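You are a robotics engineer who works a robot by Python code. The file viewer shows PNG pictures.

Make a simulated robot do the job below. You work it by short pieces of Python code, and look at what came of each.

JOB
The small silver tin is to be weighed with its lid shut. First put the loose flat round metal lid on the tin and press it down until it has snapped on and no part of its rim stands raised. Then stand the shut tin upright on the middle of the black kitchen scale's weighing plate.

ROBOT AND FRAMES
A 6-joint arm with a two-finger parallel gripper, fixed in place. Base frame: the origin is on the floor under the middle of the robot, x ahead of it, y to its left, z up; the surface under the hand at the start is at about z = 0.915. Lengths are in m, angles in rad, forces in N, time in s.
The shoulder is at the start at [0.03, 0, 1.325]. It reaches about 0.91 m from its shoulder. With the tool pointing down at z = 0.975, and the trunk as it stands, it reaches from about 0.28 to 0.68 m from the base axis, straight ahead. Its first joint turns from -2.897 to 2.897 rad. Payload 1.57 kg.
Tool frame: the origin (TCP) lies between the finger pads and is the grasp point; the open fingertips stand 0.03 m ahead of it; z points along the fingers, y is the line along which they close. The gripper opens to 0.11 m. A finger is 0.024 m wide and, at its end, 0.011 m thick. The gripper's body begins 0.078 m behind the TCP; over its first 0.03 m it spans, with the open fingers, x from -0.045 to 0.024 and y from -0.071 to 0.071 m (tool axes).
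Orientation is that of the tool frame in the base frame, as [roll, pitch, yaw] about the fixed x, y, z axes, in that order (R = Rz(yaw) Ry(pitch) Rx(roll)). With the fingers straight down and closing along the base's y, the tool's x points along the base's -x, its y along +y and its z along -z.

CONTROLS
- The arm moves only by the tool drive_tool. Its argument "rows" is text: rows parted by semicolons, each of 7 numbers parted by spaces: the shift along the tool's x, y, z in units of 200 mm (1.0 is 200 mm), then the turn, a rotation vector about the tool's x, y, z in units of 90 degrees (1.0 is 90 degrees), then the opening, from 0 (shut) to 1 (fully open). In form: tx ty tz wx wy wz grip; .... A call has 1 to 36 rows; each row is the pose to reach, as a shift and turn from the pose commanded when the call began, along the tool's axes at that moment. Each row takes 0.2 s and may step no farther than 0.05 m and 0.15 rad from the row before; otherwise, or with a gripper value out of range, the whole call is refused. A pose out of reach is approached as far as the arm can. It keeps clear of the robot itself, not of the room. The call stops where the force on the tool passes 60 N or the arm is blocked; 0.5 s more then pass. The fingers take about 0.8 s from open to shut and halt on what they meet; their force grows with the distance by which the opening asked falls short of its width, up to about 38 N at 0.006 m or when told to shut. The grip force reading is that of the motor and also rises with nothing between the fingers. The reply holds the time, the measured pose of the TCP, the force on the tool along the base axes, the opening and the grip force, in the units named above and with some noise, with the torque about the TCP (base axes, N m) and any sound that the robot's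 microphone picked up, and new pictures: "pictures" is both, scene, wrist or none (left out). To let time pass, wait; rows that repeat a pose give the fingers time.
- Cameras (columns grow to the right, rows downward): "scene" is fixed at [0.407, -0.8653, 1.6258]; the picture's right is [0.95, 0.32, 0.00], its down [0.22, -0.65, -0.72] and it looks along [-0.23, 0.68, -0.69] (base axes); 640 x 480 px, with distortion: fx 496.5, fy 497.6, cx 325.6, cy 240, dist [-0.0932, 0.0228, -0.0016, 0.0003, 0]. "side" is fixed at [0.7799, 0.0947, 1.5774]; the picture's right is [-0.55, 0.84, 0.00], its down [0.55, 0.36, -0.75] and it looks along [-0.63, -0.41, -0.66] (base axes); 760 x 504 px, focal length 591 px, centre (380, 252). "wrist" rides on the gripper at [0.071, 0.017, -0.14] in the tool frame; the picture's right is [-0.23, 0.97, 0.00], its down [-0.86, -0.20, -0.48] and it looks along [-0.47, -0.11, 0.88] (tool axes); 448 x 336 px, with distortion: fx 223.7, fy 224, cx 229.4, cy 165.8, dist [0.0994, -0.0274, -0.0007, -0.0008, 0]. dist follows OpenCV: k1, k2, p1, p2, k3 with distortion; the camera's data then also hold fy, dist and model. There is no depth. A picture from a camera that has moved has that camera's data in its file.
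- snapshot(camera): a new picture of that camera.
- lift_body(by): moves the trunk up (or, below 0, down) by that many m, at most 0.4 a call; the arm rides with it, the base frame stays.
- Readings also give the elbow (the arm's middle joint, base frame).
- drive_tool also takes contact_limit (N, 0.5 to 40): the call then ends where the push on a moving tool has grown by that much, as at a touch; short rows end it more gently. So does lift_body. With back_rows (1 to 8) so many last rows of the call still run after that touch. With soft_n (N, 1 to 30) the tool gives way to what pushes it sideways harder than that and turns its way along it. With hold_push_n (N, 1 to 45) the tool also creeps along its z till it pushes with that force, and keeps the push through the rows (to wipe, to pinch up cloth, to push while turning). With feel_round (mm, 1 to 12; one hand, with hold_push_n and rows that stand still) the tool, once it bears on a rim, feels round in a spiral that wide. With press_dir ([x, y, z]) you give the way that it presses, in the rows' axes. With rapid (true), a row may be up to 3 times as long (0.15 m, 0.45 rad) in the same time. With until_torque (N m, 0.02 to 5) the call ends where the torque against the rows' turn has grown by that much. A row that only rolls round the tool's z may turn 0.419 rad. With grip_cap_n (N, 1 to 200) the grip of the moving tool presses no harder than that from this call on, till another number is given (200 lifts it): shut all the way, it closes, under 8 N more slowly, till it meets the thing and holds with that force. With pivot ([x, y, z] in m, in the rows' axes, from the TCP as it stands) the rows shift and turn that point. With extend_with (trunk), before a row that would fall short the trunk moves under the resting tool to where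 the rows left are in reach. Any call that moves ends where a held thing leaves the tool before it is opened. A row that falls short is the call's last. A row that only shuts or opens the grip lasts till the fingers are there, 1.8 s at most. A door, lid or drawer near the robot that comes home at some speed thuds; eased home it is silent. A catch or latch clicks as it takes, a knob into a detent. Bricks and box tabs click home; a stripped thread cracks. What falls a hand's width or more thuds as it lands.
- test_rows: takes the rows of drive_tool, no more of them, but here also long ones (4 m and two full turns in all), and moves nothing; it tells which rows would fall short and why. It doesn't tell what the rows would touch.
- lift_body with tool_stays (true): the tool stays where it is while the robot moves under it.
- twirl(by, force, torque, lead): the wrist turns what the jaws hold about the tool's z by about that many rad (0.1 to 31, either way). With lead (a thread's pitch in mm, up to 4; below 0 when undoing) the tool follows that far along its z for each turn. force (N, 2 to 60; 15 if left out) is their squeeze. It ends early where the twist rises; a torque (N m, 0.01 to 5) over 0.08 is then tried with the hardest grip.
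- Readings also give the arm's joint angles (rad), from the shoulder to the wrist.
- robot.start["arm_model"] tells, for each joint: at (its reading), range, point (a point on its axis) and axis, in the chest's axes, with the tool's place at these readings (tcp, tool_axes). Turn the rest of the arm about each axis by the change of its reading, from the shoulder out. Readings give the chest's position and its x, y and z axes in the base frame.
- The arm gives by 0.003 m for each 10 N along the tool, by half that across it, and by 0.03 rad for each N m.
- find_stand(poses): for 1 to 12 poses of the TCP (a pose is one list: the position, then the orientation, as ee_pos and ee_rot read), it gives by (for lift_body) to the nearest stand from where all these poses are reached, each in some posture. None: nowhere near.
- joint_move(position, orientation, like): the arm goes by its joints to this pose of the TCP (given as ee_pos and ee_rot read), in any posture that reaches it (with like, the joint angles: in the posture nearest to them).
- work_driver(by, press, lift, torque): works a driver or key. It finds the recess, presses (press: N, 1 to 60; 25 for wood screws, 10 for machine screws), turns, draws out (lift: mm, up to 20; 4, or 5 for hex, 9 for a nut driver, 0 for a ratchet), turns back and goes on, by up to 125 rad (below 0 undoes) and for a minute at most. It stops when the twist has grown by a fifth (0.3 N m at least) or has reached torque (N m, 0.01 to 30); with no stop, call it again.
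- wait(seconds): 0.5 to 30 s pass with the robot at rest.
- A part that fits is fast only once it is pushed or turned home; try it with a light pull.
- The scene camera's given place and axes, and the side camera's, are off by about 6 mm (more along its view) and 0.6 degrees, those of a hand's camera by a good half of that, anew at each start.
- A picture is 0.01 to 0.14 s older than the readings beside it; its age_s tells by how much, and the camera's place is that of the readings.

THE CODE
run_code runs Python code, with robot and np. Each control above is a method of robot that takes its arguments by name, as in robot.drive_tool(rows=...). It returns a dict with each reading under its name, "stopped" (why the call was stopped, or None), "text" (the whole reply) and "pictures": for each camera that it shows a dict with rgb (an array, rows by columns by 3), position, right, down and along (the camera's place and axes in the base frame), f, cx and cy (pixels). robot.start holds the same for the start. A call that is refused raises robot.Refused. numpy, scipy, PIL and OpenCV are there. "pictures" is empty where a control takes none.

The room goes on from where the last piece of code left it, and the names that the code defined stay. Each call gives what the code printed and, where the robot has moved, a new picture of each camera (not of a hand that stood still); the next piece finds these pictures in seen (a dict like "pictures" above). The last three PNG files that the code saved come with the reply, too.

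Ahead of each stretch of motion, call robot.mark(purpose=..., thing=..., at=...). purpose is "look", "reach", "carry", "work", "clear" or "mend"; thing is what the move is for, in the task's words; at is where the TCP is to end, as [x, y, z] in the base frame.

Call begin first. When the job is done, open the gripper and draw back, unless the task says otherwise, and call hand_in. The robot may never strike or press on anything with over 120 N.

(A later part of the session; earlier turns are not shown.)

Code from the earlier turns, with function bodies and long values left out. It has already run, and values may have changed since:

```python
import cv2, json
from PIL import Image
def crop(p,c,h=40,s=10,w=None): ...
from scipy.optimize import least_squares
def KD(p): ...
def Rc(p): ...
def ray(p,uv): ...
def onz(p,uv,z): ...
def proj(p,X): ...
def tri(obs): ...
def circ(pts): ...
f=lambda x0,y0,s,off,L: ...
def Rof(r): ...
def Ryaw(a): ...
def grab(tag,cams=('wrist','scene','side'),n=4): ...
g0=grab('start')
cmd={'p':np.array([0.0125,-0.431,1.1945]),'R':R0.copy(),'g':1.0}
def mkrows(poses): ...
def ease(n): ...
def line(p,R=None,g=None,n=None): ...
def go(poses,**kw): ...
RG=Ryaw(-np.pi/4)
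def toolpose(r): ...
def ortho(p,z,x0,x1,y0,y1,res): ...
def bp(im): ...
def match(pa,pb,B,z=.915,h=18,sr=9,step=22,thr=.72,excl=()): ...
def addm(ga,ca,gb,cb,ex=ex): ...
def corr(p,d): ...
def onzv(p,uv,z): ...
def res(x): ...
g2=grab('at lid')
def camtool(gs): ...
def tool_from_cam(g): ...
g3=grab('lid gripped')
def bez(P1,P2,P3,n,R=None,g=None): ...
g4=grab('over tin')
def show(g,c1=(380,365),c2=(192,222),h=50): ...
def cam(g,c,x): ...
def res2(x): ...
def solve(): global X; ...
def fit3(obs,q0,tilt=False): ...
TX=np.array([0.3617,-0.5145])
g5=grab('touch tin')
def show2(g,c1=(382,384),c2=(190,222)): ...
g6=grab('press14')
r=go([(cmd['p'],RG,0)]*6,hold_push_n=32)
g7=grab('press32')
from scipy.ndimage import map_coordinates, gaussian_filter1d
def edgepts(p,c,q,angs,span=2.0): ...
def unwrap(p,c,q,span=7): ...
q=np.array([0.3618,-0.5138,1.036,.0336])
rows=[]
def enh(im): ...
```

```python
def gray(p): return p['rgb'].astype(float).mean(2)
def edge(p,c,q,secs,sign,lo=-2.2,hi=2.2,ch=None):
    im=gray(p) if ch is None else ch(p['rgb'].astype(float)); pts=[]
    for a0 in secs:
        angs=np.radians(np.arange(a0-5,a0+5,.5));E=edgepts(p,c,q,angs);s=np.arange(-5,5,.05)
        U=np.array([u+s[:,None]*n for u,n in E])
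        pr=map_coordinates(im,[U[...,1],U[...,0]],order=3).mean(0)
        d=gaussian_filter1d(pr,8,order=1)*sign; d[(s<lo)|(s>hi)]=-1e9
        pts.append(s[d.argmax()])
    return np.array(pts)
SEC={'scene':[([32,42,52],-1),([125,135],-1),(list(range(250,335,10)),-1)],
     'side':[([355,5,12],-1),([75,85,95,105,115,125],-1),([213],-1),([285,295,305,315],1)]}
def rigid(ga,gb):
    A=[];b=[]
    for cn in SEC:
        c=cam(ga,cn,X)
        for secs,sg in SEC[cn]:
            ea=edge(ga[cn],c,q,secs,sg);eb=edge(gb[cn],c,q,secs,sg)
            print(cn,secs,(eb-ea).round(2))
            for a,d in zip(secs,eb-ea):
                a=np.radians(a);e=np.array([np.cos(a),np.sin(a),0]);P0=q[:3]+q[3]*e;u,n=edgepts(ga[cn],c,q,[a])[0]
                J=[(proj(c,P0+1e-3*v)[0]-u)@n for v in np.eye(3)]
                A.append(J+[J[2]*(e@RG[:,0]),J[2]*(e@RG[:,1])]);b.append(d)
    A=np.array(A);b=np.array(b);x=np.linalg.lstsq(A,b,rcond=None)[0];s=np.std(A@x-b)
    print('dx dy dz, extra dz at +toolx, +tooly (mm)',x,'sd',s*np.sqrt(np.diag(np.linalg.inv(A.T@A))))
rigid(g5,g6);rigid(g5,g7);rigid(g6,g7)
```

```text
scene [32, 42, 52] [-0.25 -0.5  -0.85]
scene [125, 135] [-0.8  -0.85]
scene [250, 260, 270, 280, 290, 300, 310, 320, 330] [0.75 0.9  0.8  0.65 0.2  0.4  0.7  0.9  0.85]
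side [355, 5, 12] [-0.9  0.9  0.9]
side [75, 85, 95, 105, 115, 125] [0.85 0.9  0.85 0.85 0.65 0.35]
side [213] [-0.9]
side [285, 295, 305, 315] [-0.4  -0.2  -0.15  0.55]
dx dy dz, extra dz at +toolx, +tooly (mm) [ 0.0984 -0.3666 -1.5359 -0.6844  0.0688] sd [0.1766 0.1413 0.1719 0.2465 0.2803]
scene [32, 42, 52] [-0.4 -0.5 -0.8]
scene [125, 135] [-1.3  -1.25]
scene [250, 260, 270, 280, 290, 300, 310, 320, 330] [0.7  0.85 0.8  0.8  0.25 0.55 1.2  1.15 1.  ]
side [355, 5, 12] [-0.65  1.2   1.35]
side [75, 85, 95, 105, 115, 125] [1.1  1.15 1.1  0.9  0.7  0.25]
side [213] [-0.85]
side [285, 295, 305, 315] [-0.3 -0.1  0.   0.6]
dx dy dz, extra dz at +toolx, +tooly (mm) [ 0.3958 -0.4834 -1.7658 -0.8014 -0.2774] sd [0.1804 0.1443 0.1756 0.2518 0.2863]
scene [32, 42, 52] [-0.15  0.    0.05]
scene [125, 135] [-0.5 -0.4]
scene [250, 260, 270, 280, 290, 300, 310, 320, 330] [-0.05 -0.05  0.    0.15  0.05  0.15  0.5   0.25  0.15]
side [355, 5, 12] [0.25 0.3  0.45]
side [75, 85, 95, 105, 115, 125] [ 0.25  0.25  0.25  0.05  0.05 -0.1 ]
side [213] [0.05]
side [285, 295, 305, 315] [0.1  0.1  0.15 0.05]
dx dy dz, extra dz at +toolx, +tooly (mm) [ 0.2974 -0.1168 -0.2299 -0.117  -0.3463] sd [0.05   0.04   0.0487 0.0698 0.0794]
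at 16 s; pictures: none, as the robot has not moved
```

```python
cw5=cam(g5,'wrist',X); qw=np.array([0.3618,-0.5134,1.0377,.0336])
rows=[]
for g in(g3,g4,g5,g6,g7):
    u=unwrap(g['wrist'],cw5,qw,span=5); u=np.clip((u-20)*1.6,0,255); u[50,::6]=(0,255,0); rows.append(u); rows.append(np.zeros((4,720,3)))
Image.fromarray(cv2.resize(np.vstack(rows).astype(np.uint8),None,fx=2.2,fy=2.2)).save('a.png')
chroma=lambda im:(im[...,1]-im[...,2])
def wedges(g):
    far=list(range(255,380,10)); near=list(range(65,205,10))
    # far silhouette: first departure from the lid's own colour
    im=g['wrist']['rgb'].astype(float);ef=[]
    for a0 in far:
        E=edgepts(None or g['wrist'],cw5,qw,np.radians(np.arange(a0-5,a0+5,.5)));s=np.arange(-5,5,.05)
        U=np.array([u+s[:,None]*n for u,n in E])
        pr=np.stack([map_coordinates(im[...,k],[U[...,1],U[...,0]],order=3) for k in range(3)],-1)
        d=(gaussian_filter1d(pr,6,axis=1,order=1)**2).sum(-1).mean(0); d[abs(s)>1.8]=0
        ef.append(s[d.argmax()])
    en=(edge(g['wrist'],cw5,qw,near,1,-3.5,1)+edge(g['wrist'],cw5,qw,near,-1,-2,2))/2
    return np.array(far+near),np.r_[ef,en]
E={g['tag']:wedges(g) for g in(g3,g4,g5,g6,g7)}
for k,(a,e) in E.items(): print(k,e.round(2))
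A=[]
for a in np.radians(E['press32'][0]):
    e=np.array([np.cos(a),np.sin(a),0]);P0=qw[:3]+qw[3]*e;u,n=edgepts(g5['wrist'],cw5,qw,[a])[0]
    J=[(proj(cw5,P0+1e-3*v)[0]-u)@n for v in(RG[:,0],RG[:,1],np.array([0,0,1.]))]
    A.append(J+[J[2]*(e@RG[:,0]),J[2]*(e@RG[:,1])])
A=np.array(A)
for k in E:
    b=E[k][1]-E['touch tin'][1]
    s=least_squares(lambda x:A@x-b,np.zeros(5),loss='soft_l1',f_scale=.08); print(k,s.x.round(2),np.median(abs(s.fun)).round(3))
print(.1*np.sqrt(np.diag(np.linalg.inv(A.T@A))))
```

```text
lid gripped [-0.35 -1.05 -0.8  -0.8  -0.3  -0.3   0.25  0.1   0.15  0.45  0.4   0.35
  0.55 -0.23 -0.23 -0.3  -0.43 -1.25 -1.83 -1.85 -1.33 -1.18 -1.08 -0.88
 -1.   -1.3  -1.28]
over tin [-0.1   0.95 -0.1  -0.3  -0.2  -0.3  -0.2   1.8   0.25  0.45  0.4   0.5
  1.4  -0.28 -0.2  -0.33 -0.45 -0.18 -1.63 -1.68 -1.35 -1.15 -1.08 -0.93
 -1.13 -1.18 -1.18]
touch tin [-0.15 -0.25 -0.1   1.7   0.9   1.8   1.5   1.55  0.3   0.4   0.15  0.65
  0.95 -0.28 -0.2  -0.35 -0.43 -1.08 -1.63 -1.68 -1.28 -1.13 -1.03 -0.93
 -1.1  -1.23 -1.13]
press14 [-0.   -0.05  0.1   1.2   0.8   1.8  -0.15  0.3   0.3   0.5   0.15  0.75
  0.9  -0.23 -0.18 -0.3  -0.38 -0.95 -1.53 -1.55 -1.18 -1.03 -0.93 -0.9
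 -1.05 -1.23 -1.13]
press32 [ 1.    0.8   0.9   1.55  0.95  1.3   1.15  0.65  0.75  1.2   0.75  1.45
  1.1  -0.2  -0.18 -0.4  -0.58 -1.18 -1.9  -2.03 -1.7  -1.5  -1.33 -1.18
 -1.18 -1.18 -1.03]
lid gripped [ 0.1   0.05 -0.29  1.22  0.53] 0.084
over tin [0.07 0.05 0.25 0.27 0.11] 0.076
touch tin [0. 0. 0. 0. 0.] 0.0
press14 [ 0.07  0.01  0.08 -0.01 -0.09] 0.037
press32 [ 0.13  0.11  1.28  0.69 -0.29] 0.15
[0.0512 0.0311 0.1754 0.1275 0.0967]
at 16 s; pictures: a.png
```

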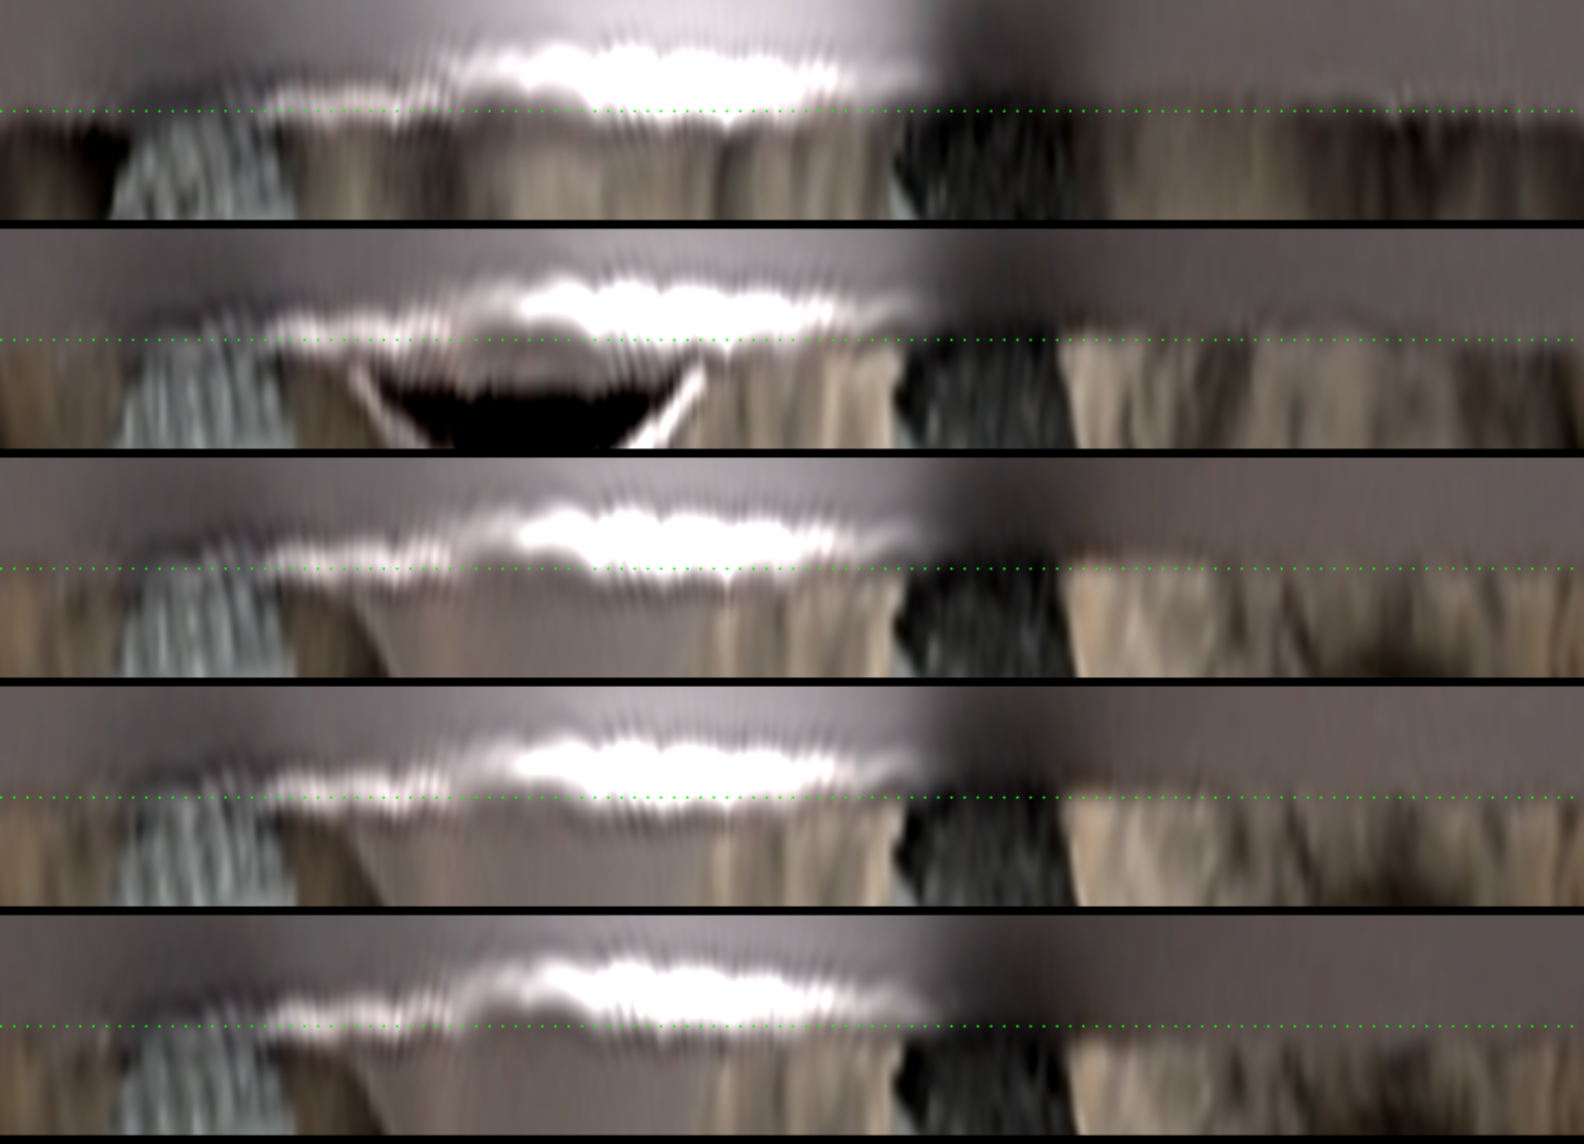

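```python
SEC={'scene':[([32,42,52],-1),([125,135],-1),([250,260,270,280,310,320,330],-1)],
     'side':[([5,12],-1),([75,85,95,105,115,125],-1),([213],-1),([285,295,305,315],1)]}
rigid(g5,g7)
# scale plate edges
cs,cd=cam(g0,'scene',X),cam(g0,'side',X)
for u,v in zip(f(379,183,5,0,[(165,219),(289,180),(319,212),(195,258),(468,521),(562,484)]),f(265,254,3,750,[(1312,365),(1353,482),(1300,490),(1262,372),(897,458),(905,544)])): print(tri([(cs,u),(cd,v)]))
def rect(c,edges,z):
    ls=[onzv(c,e,z)[:,:2] for e in edges];C=[]
    for i in range(4):
        a,b=ls[i];c_,d=ls[(i+1)%4];t=np.linalg.solve(np.c_[b-a,c_-d],c_-a);C.append(a+t[0]*(b-a))
    C=np.array(C);print(C,C.mean(0),np.linalg.norm(C-np.roll(C,1,0),axis=1));return C
C1=rect(cd,[f(265,254,3,750,e) for e in([(880,340),(1260,277)],[(1320,315),(1408,555)],[(1380,600),(930,692)],[(870,650),(838,385)])],.938)
C2=rect(cs,[f(379,183,5,0,e) for e in([(85,230),(325,146)],[(400,160),(685,435)],[(670,490),(400,603)],[(325,583),(65,285)])],.938)
```

```text
scene [32, 42, 52] [-0.4 -0.5 -0.8]
scene [125, 135] [-1.3  -1.25]
scene [250, 260, 270, 280, 310, 320, 330] [0.7  0.85 0.8  0.8  1.2  1.15 1.  ]
side [5, 12] [1.2  1.35]
side [75, 85, 95, 105, 115, 125] [1.1  1.15 1.1  0.9  0.7  0.25]
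side [213] [-0.85]
side [285, 295, 305, 315] [-0.3 -0.1  0.   0.6]
dx dy dz, extra dz at +toolx, +tooly (mm) [ 0.6469 -0.5025 -1.9026 -0.4545 -0.5156] sd [0.0569 0.045  0.0546 0.0794 0.0887]
(array([ 0.3255, -0.0874,  0.9355]), [np.float64(0.000741267773606211), np.float64(0.0007412677736062774)])
(array([ 0.3694, -0.0452,  0.9353]), [np.float64(0.00028037693671842964), np.float64(0.0002803769367183853)])
(array([ 0.3848, -0.0618,  0.9356]), [np.float64(0.0004242934223525113), np.float64(0.0004242934223526394)])
(array([ 0.341 , -0.1046,  0.9342]), [np.float64(0.00016604400836605393), np.float64(0.00016604400836592648)])
(array([ 0.4645, -0.212 ,  0.9345]), [np.float64(0.0005427602670231297), np.float64(0.0005427602670230878)])
(array([ 0.4955, -0.1835,  0.9361]), [np.float64(0.0005834150970814266), np.float64(0.0005834150970813864)])
[[ 0.2826 -0.1155]
 [ 0.4012  0.0005]
 [ 0.5544 -0.1505]
 [ 0.4359 -0.2691]] [ 0.4185 -0.1336] [0.217  0.166  0.2152 0.1677]
[[ 0.3964 -0.0044]
 [ 0.552  -0.1587]
 [ 0.4336 -0.2752]
 [ 0.2782 -0.125 ]] [ 0.415  -0.1408] [0.1689 0.2191 0.1661 0.2161]
at 16 s; pictures: none, as the robot has not moved
```

```python
robot.mark(purpose='work',thing='flat round metal lid',at=[*TX,1.057])
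cmd['p']=np.r_[TX,1.0570-0.0095]
r=go(line([*TX,1.0570],n=3))
g8=grab('unloaded'); g8['r']=r
print(tool_from_cam(g8))
rigid(g5,g8);rigid(g7,g8)
show2(g8)
```

```text
time: 16.8
ee_pos: [0.3617, -0.5134, 1.0575]
ee_rot: [-3.14, 0.01, 2.356]
contact_force: [0.2, -1.8, 10.7]
torque: [-0.07, -0.05, 0.0]
width: 0.0674
grasp_force: 37.3
joint angles: [0.998, 1.122, 0.0, 1.025, -0.316, 1.157, -0.531]
elbow: [0.2051, -0.2722, 1.4415]
joints allow a turn about the tool's z of: [3.491, -2.443]
trunk travel left (down, up): [-0.319, 0.271]
chest position: [-0.0012, 0.0015, 1.3255]
chest axes: [[1.0, 0.0, 0.0004], [0.0, 1.0, -0.0006], [-0.0004, 0.0006, 1.0]]
(array([ 0.3608, -0.5136,  1.0564]), array([[-0.7077,  0.7065,  0.0059],
       [ 0.7065,  0.7077, -0.0049],
       [-0.0076,  0.0007, -1.    ]]))
scene [32, 42, 52] [-0.65 -0.25 -0.75]
scene [125, 135] [-1.15 -1.1 ]
scene [250, 260, 270, 280, 310, 320, 330] [0.45 0.6  0.5  0.55 0.7  0.85 0.75]
side [5, 12] [1.45 1.4 ]
side [75, 85, 95, 105, 115, 125] [1.15 1.25 1.15 0.9  0.75 0.35]
side [213] [-0.9]
side [285, 295, 305, 315] [-0.35 -0.1  -0.1   0.55]
dx dy dz, extra dz at +toolx, +tooly (mm) [ 0.5814 -0.2591 -1.7655 -0.4632 -0.6648] sd [0.0887 0.07   0.0851 0.1237 0.1382]
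scene [32, 42, 52] [-0.25  0.25  0.05]
scene [125, 135] [0.15 0.15]
scene [250, 260, 270, 280, 310, 320, 330] [-0.25 -0.25 -0.3  -0.25 -0.5  -0.3  -0.25]
side [5, 12] [0.25 0.05]
side [75, 85, 95, 105, 115, 125] [0.05 0.1  0.05 0.   0.05 0.1 ]
side [213] [-0.05]
side [285, 295, 305, 315] [-0.05  0.   -0.1  -0.05]
dx dy dz, extra dz at +toolx, +tooly (mm) [-0.0655  0.2435  0.1371 -0.0087 -0.1492] sd [0.0644 0.0509 0.0618 0.0899 0.1004]
at 17 s; pictures: scene, wrist, side, w.png, f.png
```

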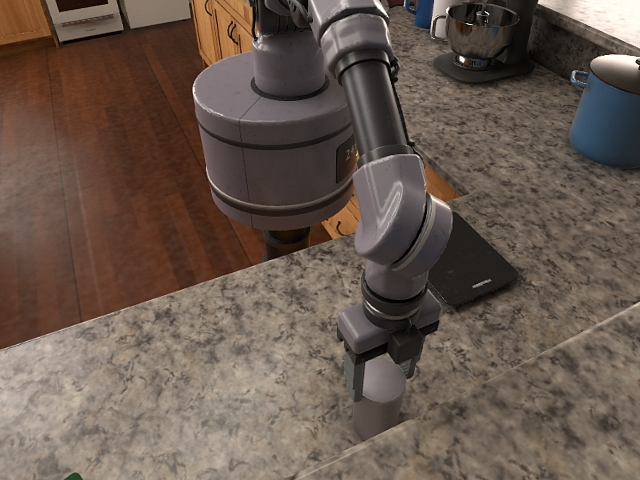

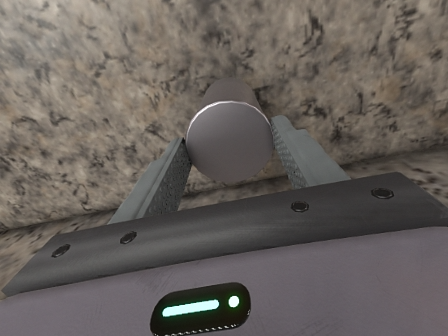

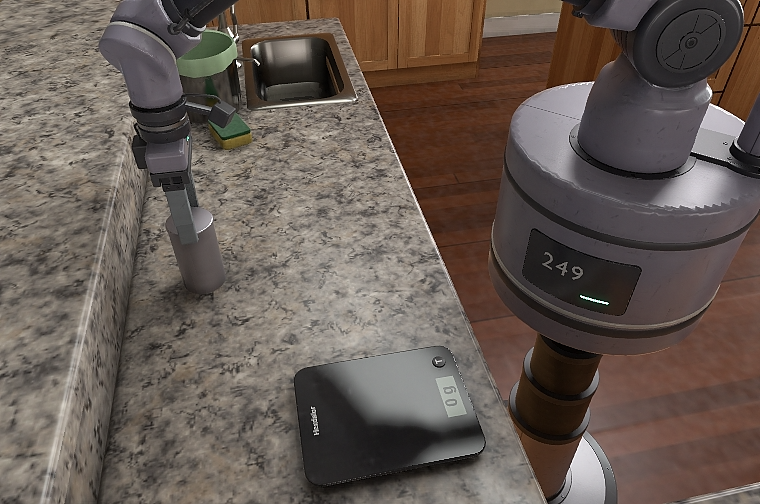

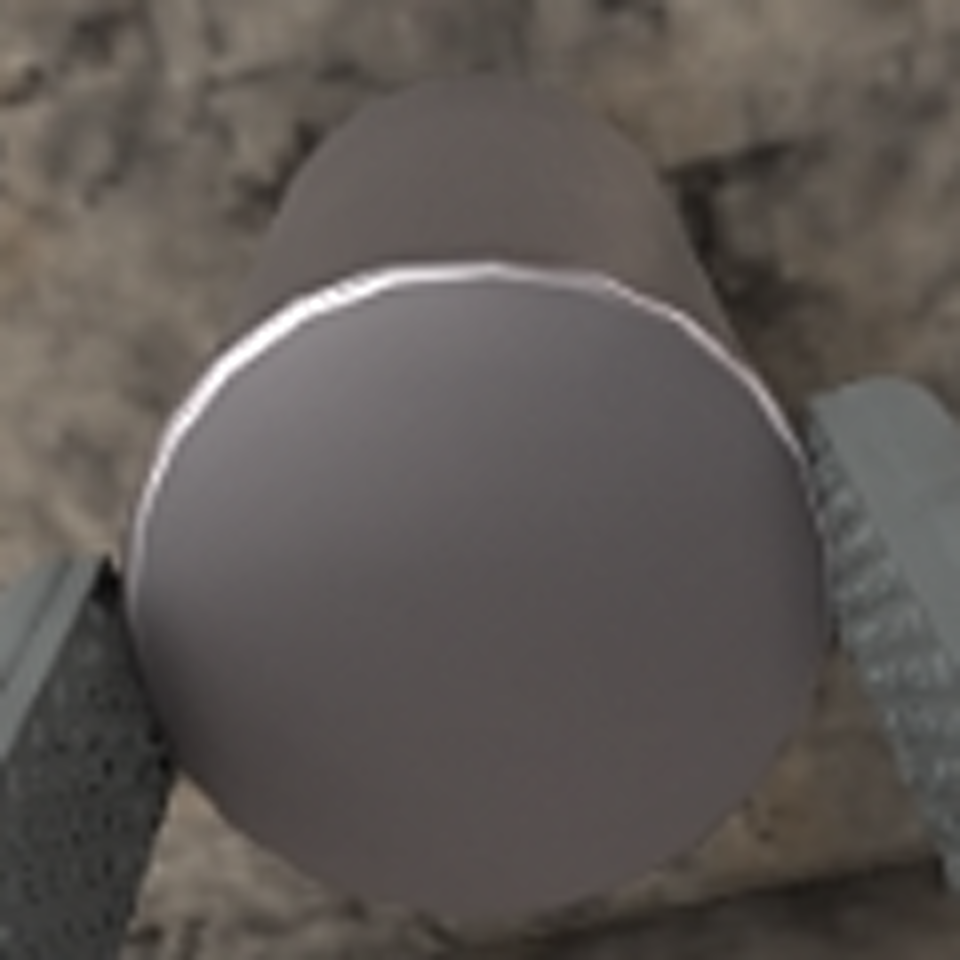

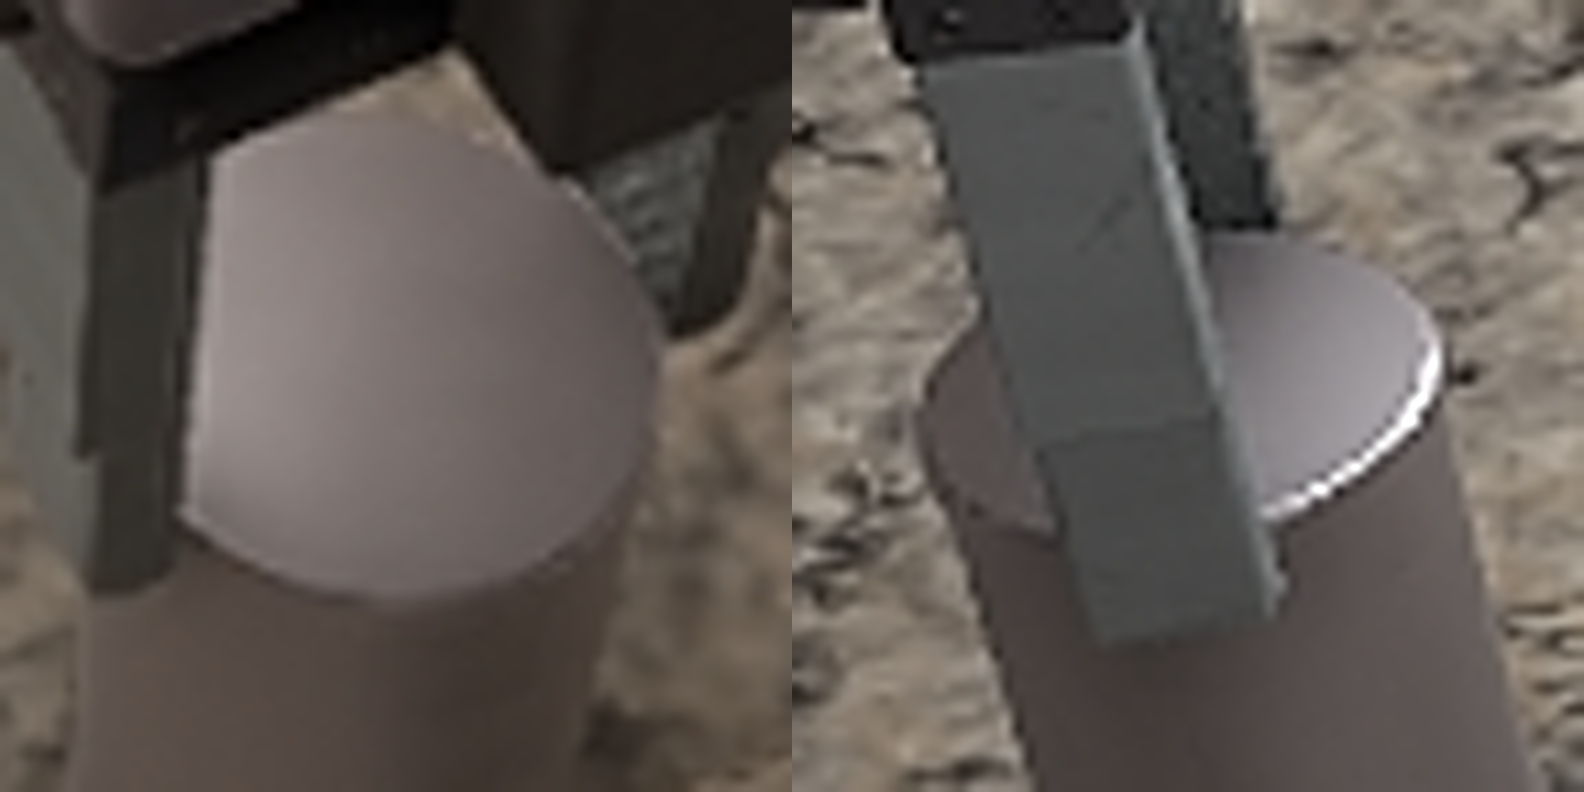

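```python
q_t=q.copy(); SEC_t=SEC
q=np.array([0.0853,-0.4373,0.9212,.0336])
rows=[]
for cn in('scene','side'):
    for g in(g0,g2,g3):
        u=unwrap(g[cn],cam(g,cn,X),q,5); u=np.clip(u*1.1,0,255); u[50,::6]=(0,255,0); rows.append(u); rows.append(np.zeros((4,720,3)))
Image.fromarray(cv2.resize(np.vstack(rows).astype(np.uint8),None,fx=2,fy=1.8)).save('a.png')
SEC={'scene':[(list(range(0,190,12))+list(range(240,360,12)),-1)],
     'side':[(list(range(85,200,12))+list(range(270,360,12)),-1)]}
rigid(g2,g3)
q=q_t; SEC=SEC_t
def wedges2(g):
    far=list(range(255,380,10)); near=list(range(65,205,10))
    ef=edge(g['wrist'],cw5,qw,far,1,-3.5,3.5,ch=lambda im:(im[...,1]-im[...,2]))
    en=edge(g['wrist'],cw5,qw,near,1,-4.5,2)
    return np.r_[ef,en]
E2={g['tag']:wedges2(g) for g in(g2,g3,g4,g5,g6,g7,g8)}
for k in E2:
    b=E2[k]-E2['at lid']; print(k,E2[k].round(1))
    s=least_squares(lambda x:A@x-b,np.zeros(5),loss='soft_l1',f_scale=.08); print('   ',s.x.round(2),np.median(abs(s.fun)).round(3))
```

```text
scene [0, 12, 24, 36, 48, 60, 72, 84, 96, 108, 120, 132, 144, 156, 168, 180, 240, 252, 264, 276, 288, 300, 312, 324, 336, 348] [ 0.15 -0.2   0.75  0.5   0.4   1.7   1.15  1.25  1.05  1.1   1.1   0.9
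  0.6   0.3   0.   -0.2  -1.   -0.8  -0.7  -0.65 -0.25 -0.4  -0.15 -0.2
 -0.05  0.1 ]
side [85, 97, 109, 121, 133, 145, 157, 169, 181, 193, 270, 282, 294, 306, 318, 330, 342, 354] [-0.4  -0.3  -0.1   0.    0.    0.    0.4   1.    2.75  3.45  1.65 -0.4
 -0.1   0.    0.05  0.    0.65  0.05]
dx dy dz, extra dz at +toolx, +tooly (mm) [ 0.9872  0.4004  2.3886  1.1854 -1.4187] sd [0.3074 0.2571 0.3941 0.3658 0.5302]
at lid [ 1.   0.9  0.2 -0.2 -0.   0.4 -0.2 -0.9 -0.7  0.3 -1.8 -1.8 -0.1 -2.3
 -2.2 -2.  -1.7 -3.  -2.9 -2.6 -2.2 -2.  -1.5 -1.2 -1.2 -1.  -0.9]
    [0. 0. 0. 0. 0.] 0.0
lid gripped [ 0.5 -1.1 -0.6  0.2 -0.2 -0.4  0.2 -0.9  0.   0.8  0.7 -0.3  1.7 -1.
 -1.  -1.  -1.2 -2.7 -2.8 -2.9 -2.5 -2.6 -2.3 -2.1 -2.2 -2.2 -2.2]
    [0.02 1.11 0.95 0.59 0.76] 0.094
over tin [ 0.   0.2 -0.7  0.2 -0.2 -0.1 -0.1  0.   0.1  1.   0.8  0.3 -0.  -1.
 -1.  -1.1 -1.3 -2.4 -2.5 -2.6 -2.4 -2.4 -2.2 -2.1 -2.1 -2.  -1.9]
    [0.09 1.02 0.88 0.3  0.69] 0.147
touch tin [-0.1 -1.3 -0.4 -0.  -0.5 -0.7 -0.1  0.1  0.5 -0.1  0.4  0.   1.  -1.
 -1.  -1.1 -1.2 -2.4 -2.5 -2.6 -2.3 -2.4 -2.2 -2.1 -2.1 -2.  -1.9]
    [0.1  1.05 0.96 0.24 1.1 ] 0.179
press14 [ 0.1 -0.6 -0.6 -0.6 -1.5 -0.3 -0.1  0.2  0.4  0.3  0.5  0.5  0.7 -1.
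 -1.  -1.1 -1.2 -2.2 -2.4 -2.4 -2.3 -2.3 -2.1 -2.  -2.  -2.  -1.9]
    [0.12 1.04 0.77 0.19 1.02] 0.201
press32 [ 1.9  0.6  0.4  1.   0.8  0.7  1.1  0.6  0.3  0.3  0.7  0.6  1.  -1.
 -1.  -1.2 -1.4 -2.5 -2.8 -3.  -2.7 -2.8 -2.5 -2.3 -2.2 -2.  -1.8]
    [ 0.06  1.03  1.99  0.22 -0.63] 0.204
unloaded [ 0.6  0.6  0.2  0.5  0.9  1.   0.8  1.4  1.1  0.8  0.5  0.7  0.3 -1.
 -1.  -1.2 -1.4 -2.4 -2.8 -2.9 -2.6 -2.8 -2.5 -2.3 -2.2 -2.  -1.8]
    [0.11 1.14 2.21 0.08 0.98] 0.149
at 17 s; pictures: a.png
```

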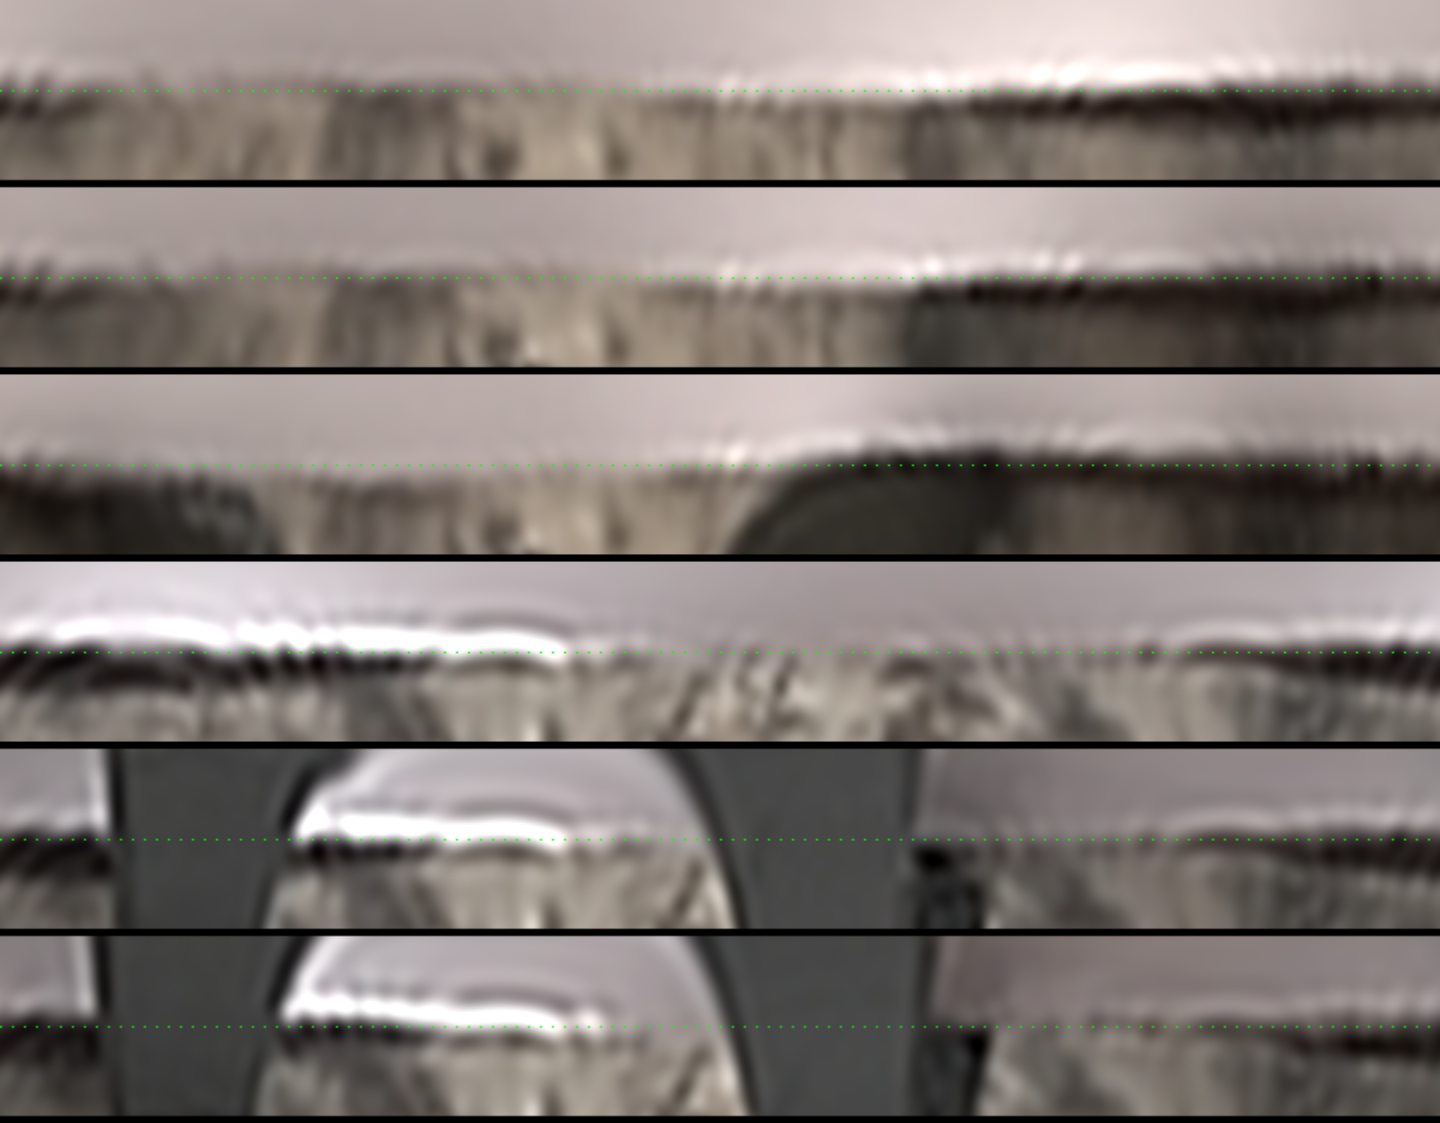

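```python
q=np.array([0.0853,-0.4373,0.9212,.0336])
SEC={'scene':[([0,12,84,96,108,120,156,168,180]+list(range(240,360,12)),-1)],
     'side':[([85,97,109,121,133,294,306,318,330,354],-1)]}
rigid(g2,g3)
q=q_t; SEC=SEC_t
```

```text
scene [0, 12, 84, 96, 108, 120, 156, 168, 180, 240, 252, 264, 276, 288, 300, 312, 324, 336, 348] [ 0.15 -0.2   1.25  1.05  1.1   1.1   0.3   0.   -0.2  -1.   -0.8  -0.7
 -0.65 -0.25 -0.4  -0.15 -0.2  -0.05  0.1 ]
side [85, 97, 109, 121, 133, 294, 306, 318, 330, 354] [-0.4  -0.3  -0.1   0.    0.   -0.1   0.    0.05  0.    0.05]
dx dy dz, extra dz at +toolx, +tooly (mm) [0.9761 0.8955 1.3711 0.6447 0.7568] sd [0.1029 0.0862 0.1283 0.1197 0.1978]
at 17 s; pictures: none, as the robot has not moved
```

```python
robot.mark(purpose='work',thing='flat round metal lid',at=[*TX,1.068])
cmd['p']=np.r_[TX,1.0530]
r=go(line([*TX,1.068],n=5))
g9=grab('pull'); g9['r']=r
print(tool_from_cam(g9))
Image.fromarray(np.hstack([crop(g8['side'],(196,248),50,7),crop(g9['side'],(196,248),50,7)])).save('a.png')
show2(g9)
```

```text
time: 18.1
ee_pos: [0.3616, -0.5145, 1.0657]
ee_rot: [3.139, 0.0, 2.359]
contact_force: [0.1, 1.4, -1.2]
torque: [-0.04, 0.02, 0.01]
width: 0.0674
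grasp_force: 37.6
joint angles: [1.0, 1.105, 0.0, 1.023, -0.325, 1.189, -0.543]
elbow: [0.2013, -0.2713, 1.449]
joints allow a turn about the tool's z of: [3.491, -2.443]
trunk travel left (down, up): [-0.319, 0.271]
chest position: [0.0003, 0.0003, 1.3258]
chest axes: [[1.0, 0.0, -0.0001], [0.0, 1.0, 0.0001], [0.0001, -0.0001, 1.0]]
(array([ 0.3605, -0.5139,  1.0673]), array([[-0.7079,  0.7063,  0.0017],
       [ 0.7063,  0.7079,  0.    ],
       [-0.0012,  0.0012, -1.    ]]))
at 18 s; pictures: scene, wrist, side, a.png, w.png, f.png
```

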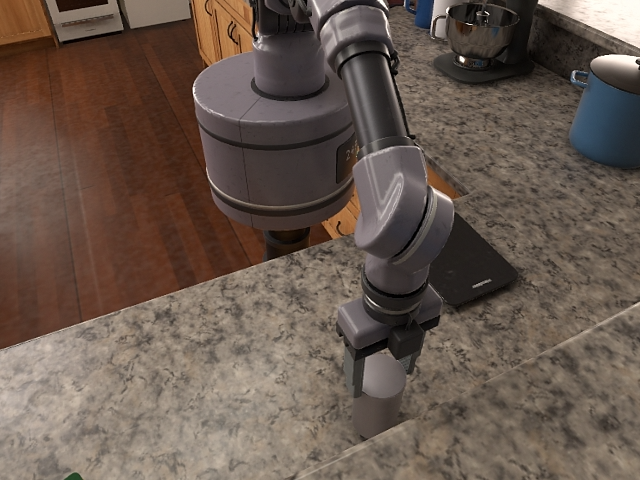

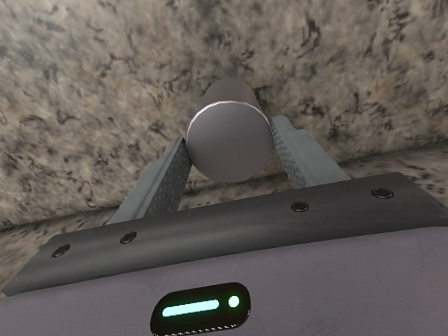

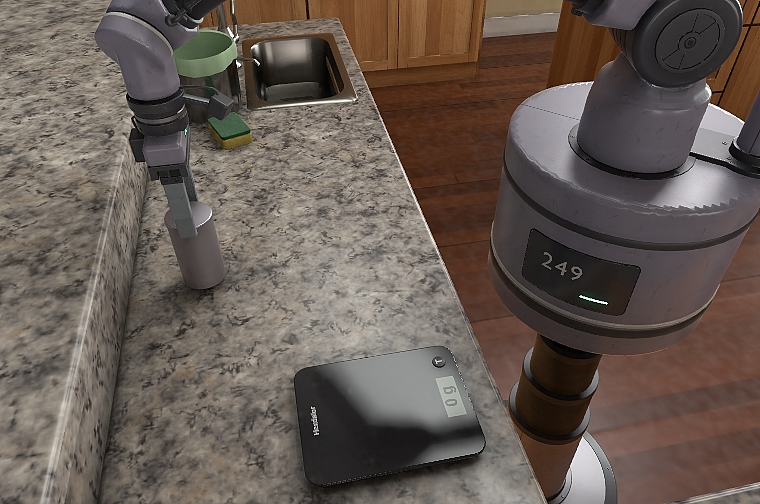

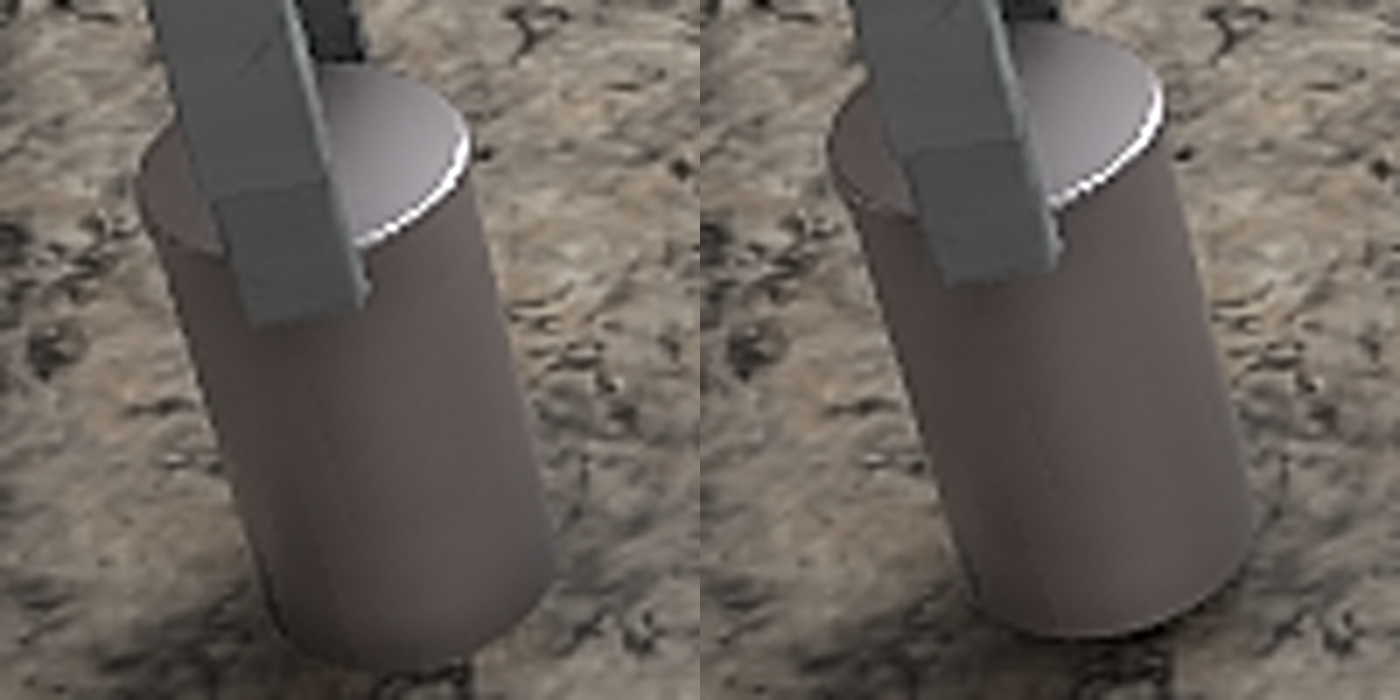

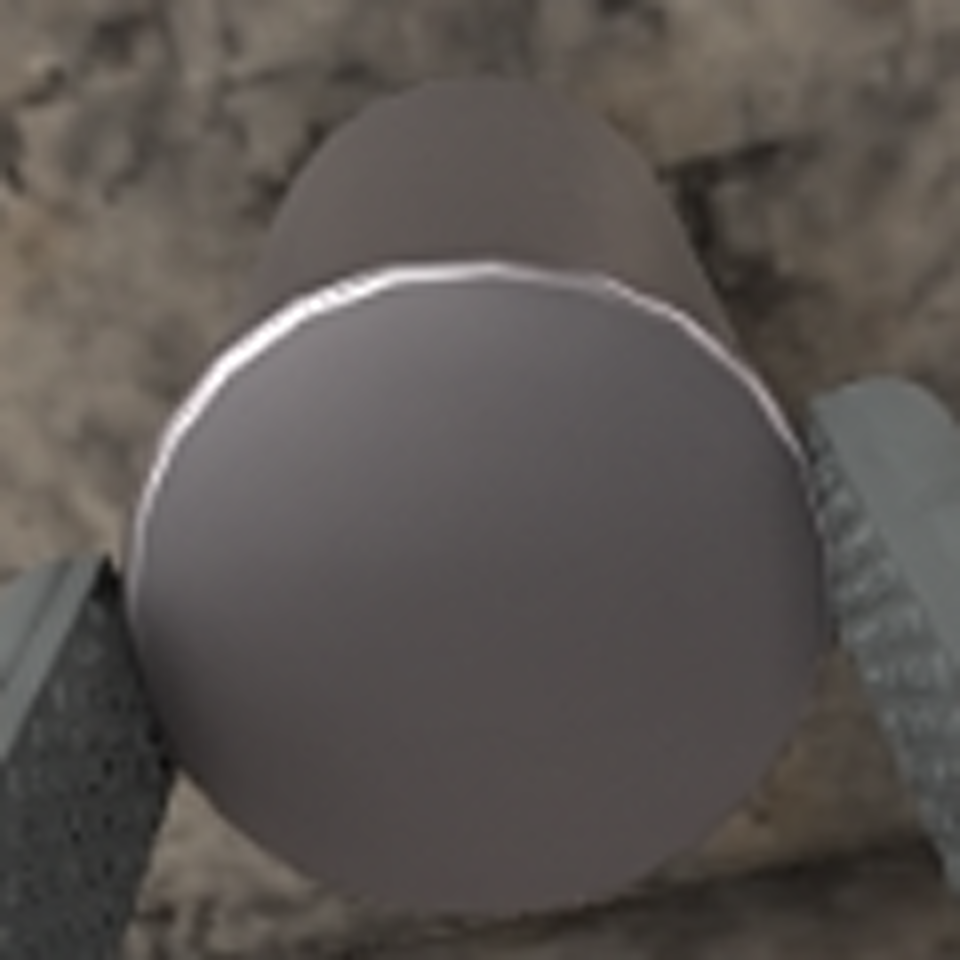

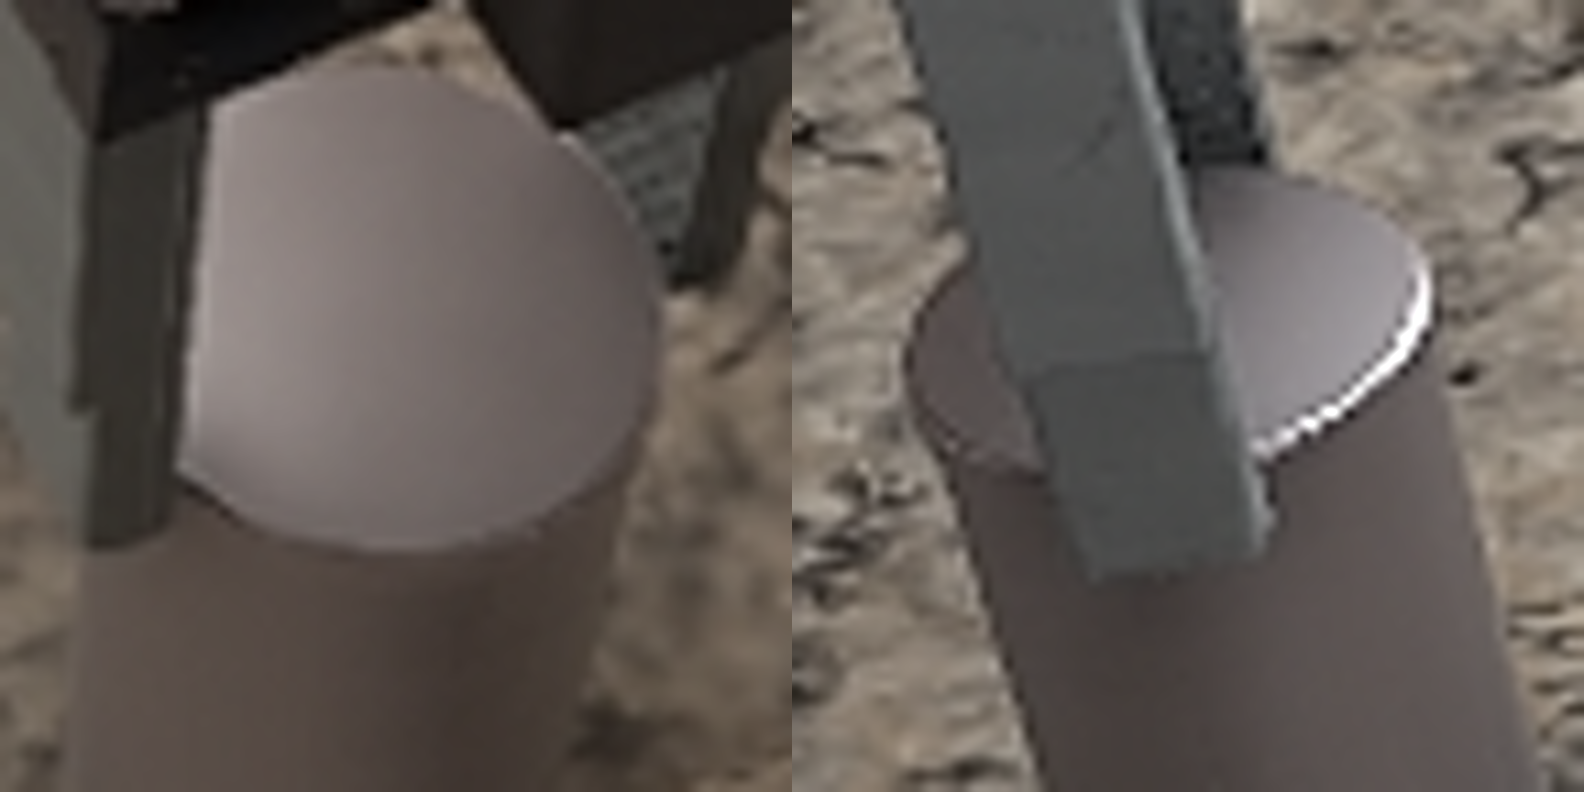

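```python
SX=np.array([0.419,-0.139])
robot.mark(purpose='carry',thing='shut silver tin',at=[*SX,1.076])
ps=bez([0.364,-0.50,1.125],[0.416,-0.16,1.15],[*SX,1.092],17)
print(np.array([p for p,_,_ in ps]))
r=go(ps)
g10=grab('over scale'); g10['r']=r
Image.fromarray(cv2.resize(g10['wrist']['rgb'],None,fx=3,fy=3,interpolation=cv2.INTER_CUBIC)).save('w.png')
c1=proj(cs,[*SX,1.01])[0];c2=proj(cd,[*SX,1.01])[0]
Image.fromarray(np.hstack([crop(g10['scene'],c1,60,6),crop(g10['side'],c2,60,6)])).save('f.png')
```

```text
[[ 0.3619 -0.5133  1.0712]
 [ 0.3628 -0.5072  1.0792]
 [ 0.3649 -0.4937  1.0885]
 [ 0.368  -0.4735  1.0974]
 [ 0.372  -0.4475  1.1053]
 [ 0.3767 -0.4171  1.1121]
 [ 0.3818 -0.3833  1.1176]
 [ 0.3873 -0.3474  1.1217]
 [ 0.3929 -0.3108  1.1242]
 [ 0.3984 -0.2748  1.125 ]
 [ 0.4036 -0.2406  1.1241]
 [ 0.4083 -0.2095  1.1214]
 [ 0.4124 -0.1827  1.1168]
 [ 0.4156 -0.1616  1.1104]
 [ 0.4178 -0.1472  1.1025]
 [ 0.4188 -0.1405  1.0951]
 [ 0.419  -0.139   1.092 ]]
time: 21.9
ee_pos: [0.4197, -0.1399, 1.0896]
ee_rot: [-3.141, 0.002, 2.357]
contact_force: [0.6, -0.5, 0.0]
torque: [0.0, 0.0, 0.02]
width: 0.0674
grasp_force: 37.2
joint angles: [0.344, 0.592, 0.0, 2.025, -0.155, 0.609, 0.284]
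elbow: [0.2397, -0.0734, 1.5905]
joints allow a turn about the tool's z of: [2.618, -3.316]
trunk travel left (down, up): [-0.319, 0.271]
chest position: [0.0003, 0.0004, 1.3258]
chest axes: [[1.0, 0.0, -0.0001], [0.0, 1.0, 0.0], [0.0001, 0.0, 1.0]]
at 22 s; pictures: scene, wrist, side, w.png, f.png
```

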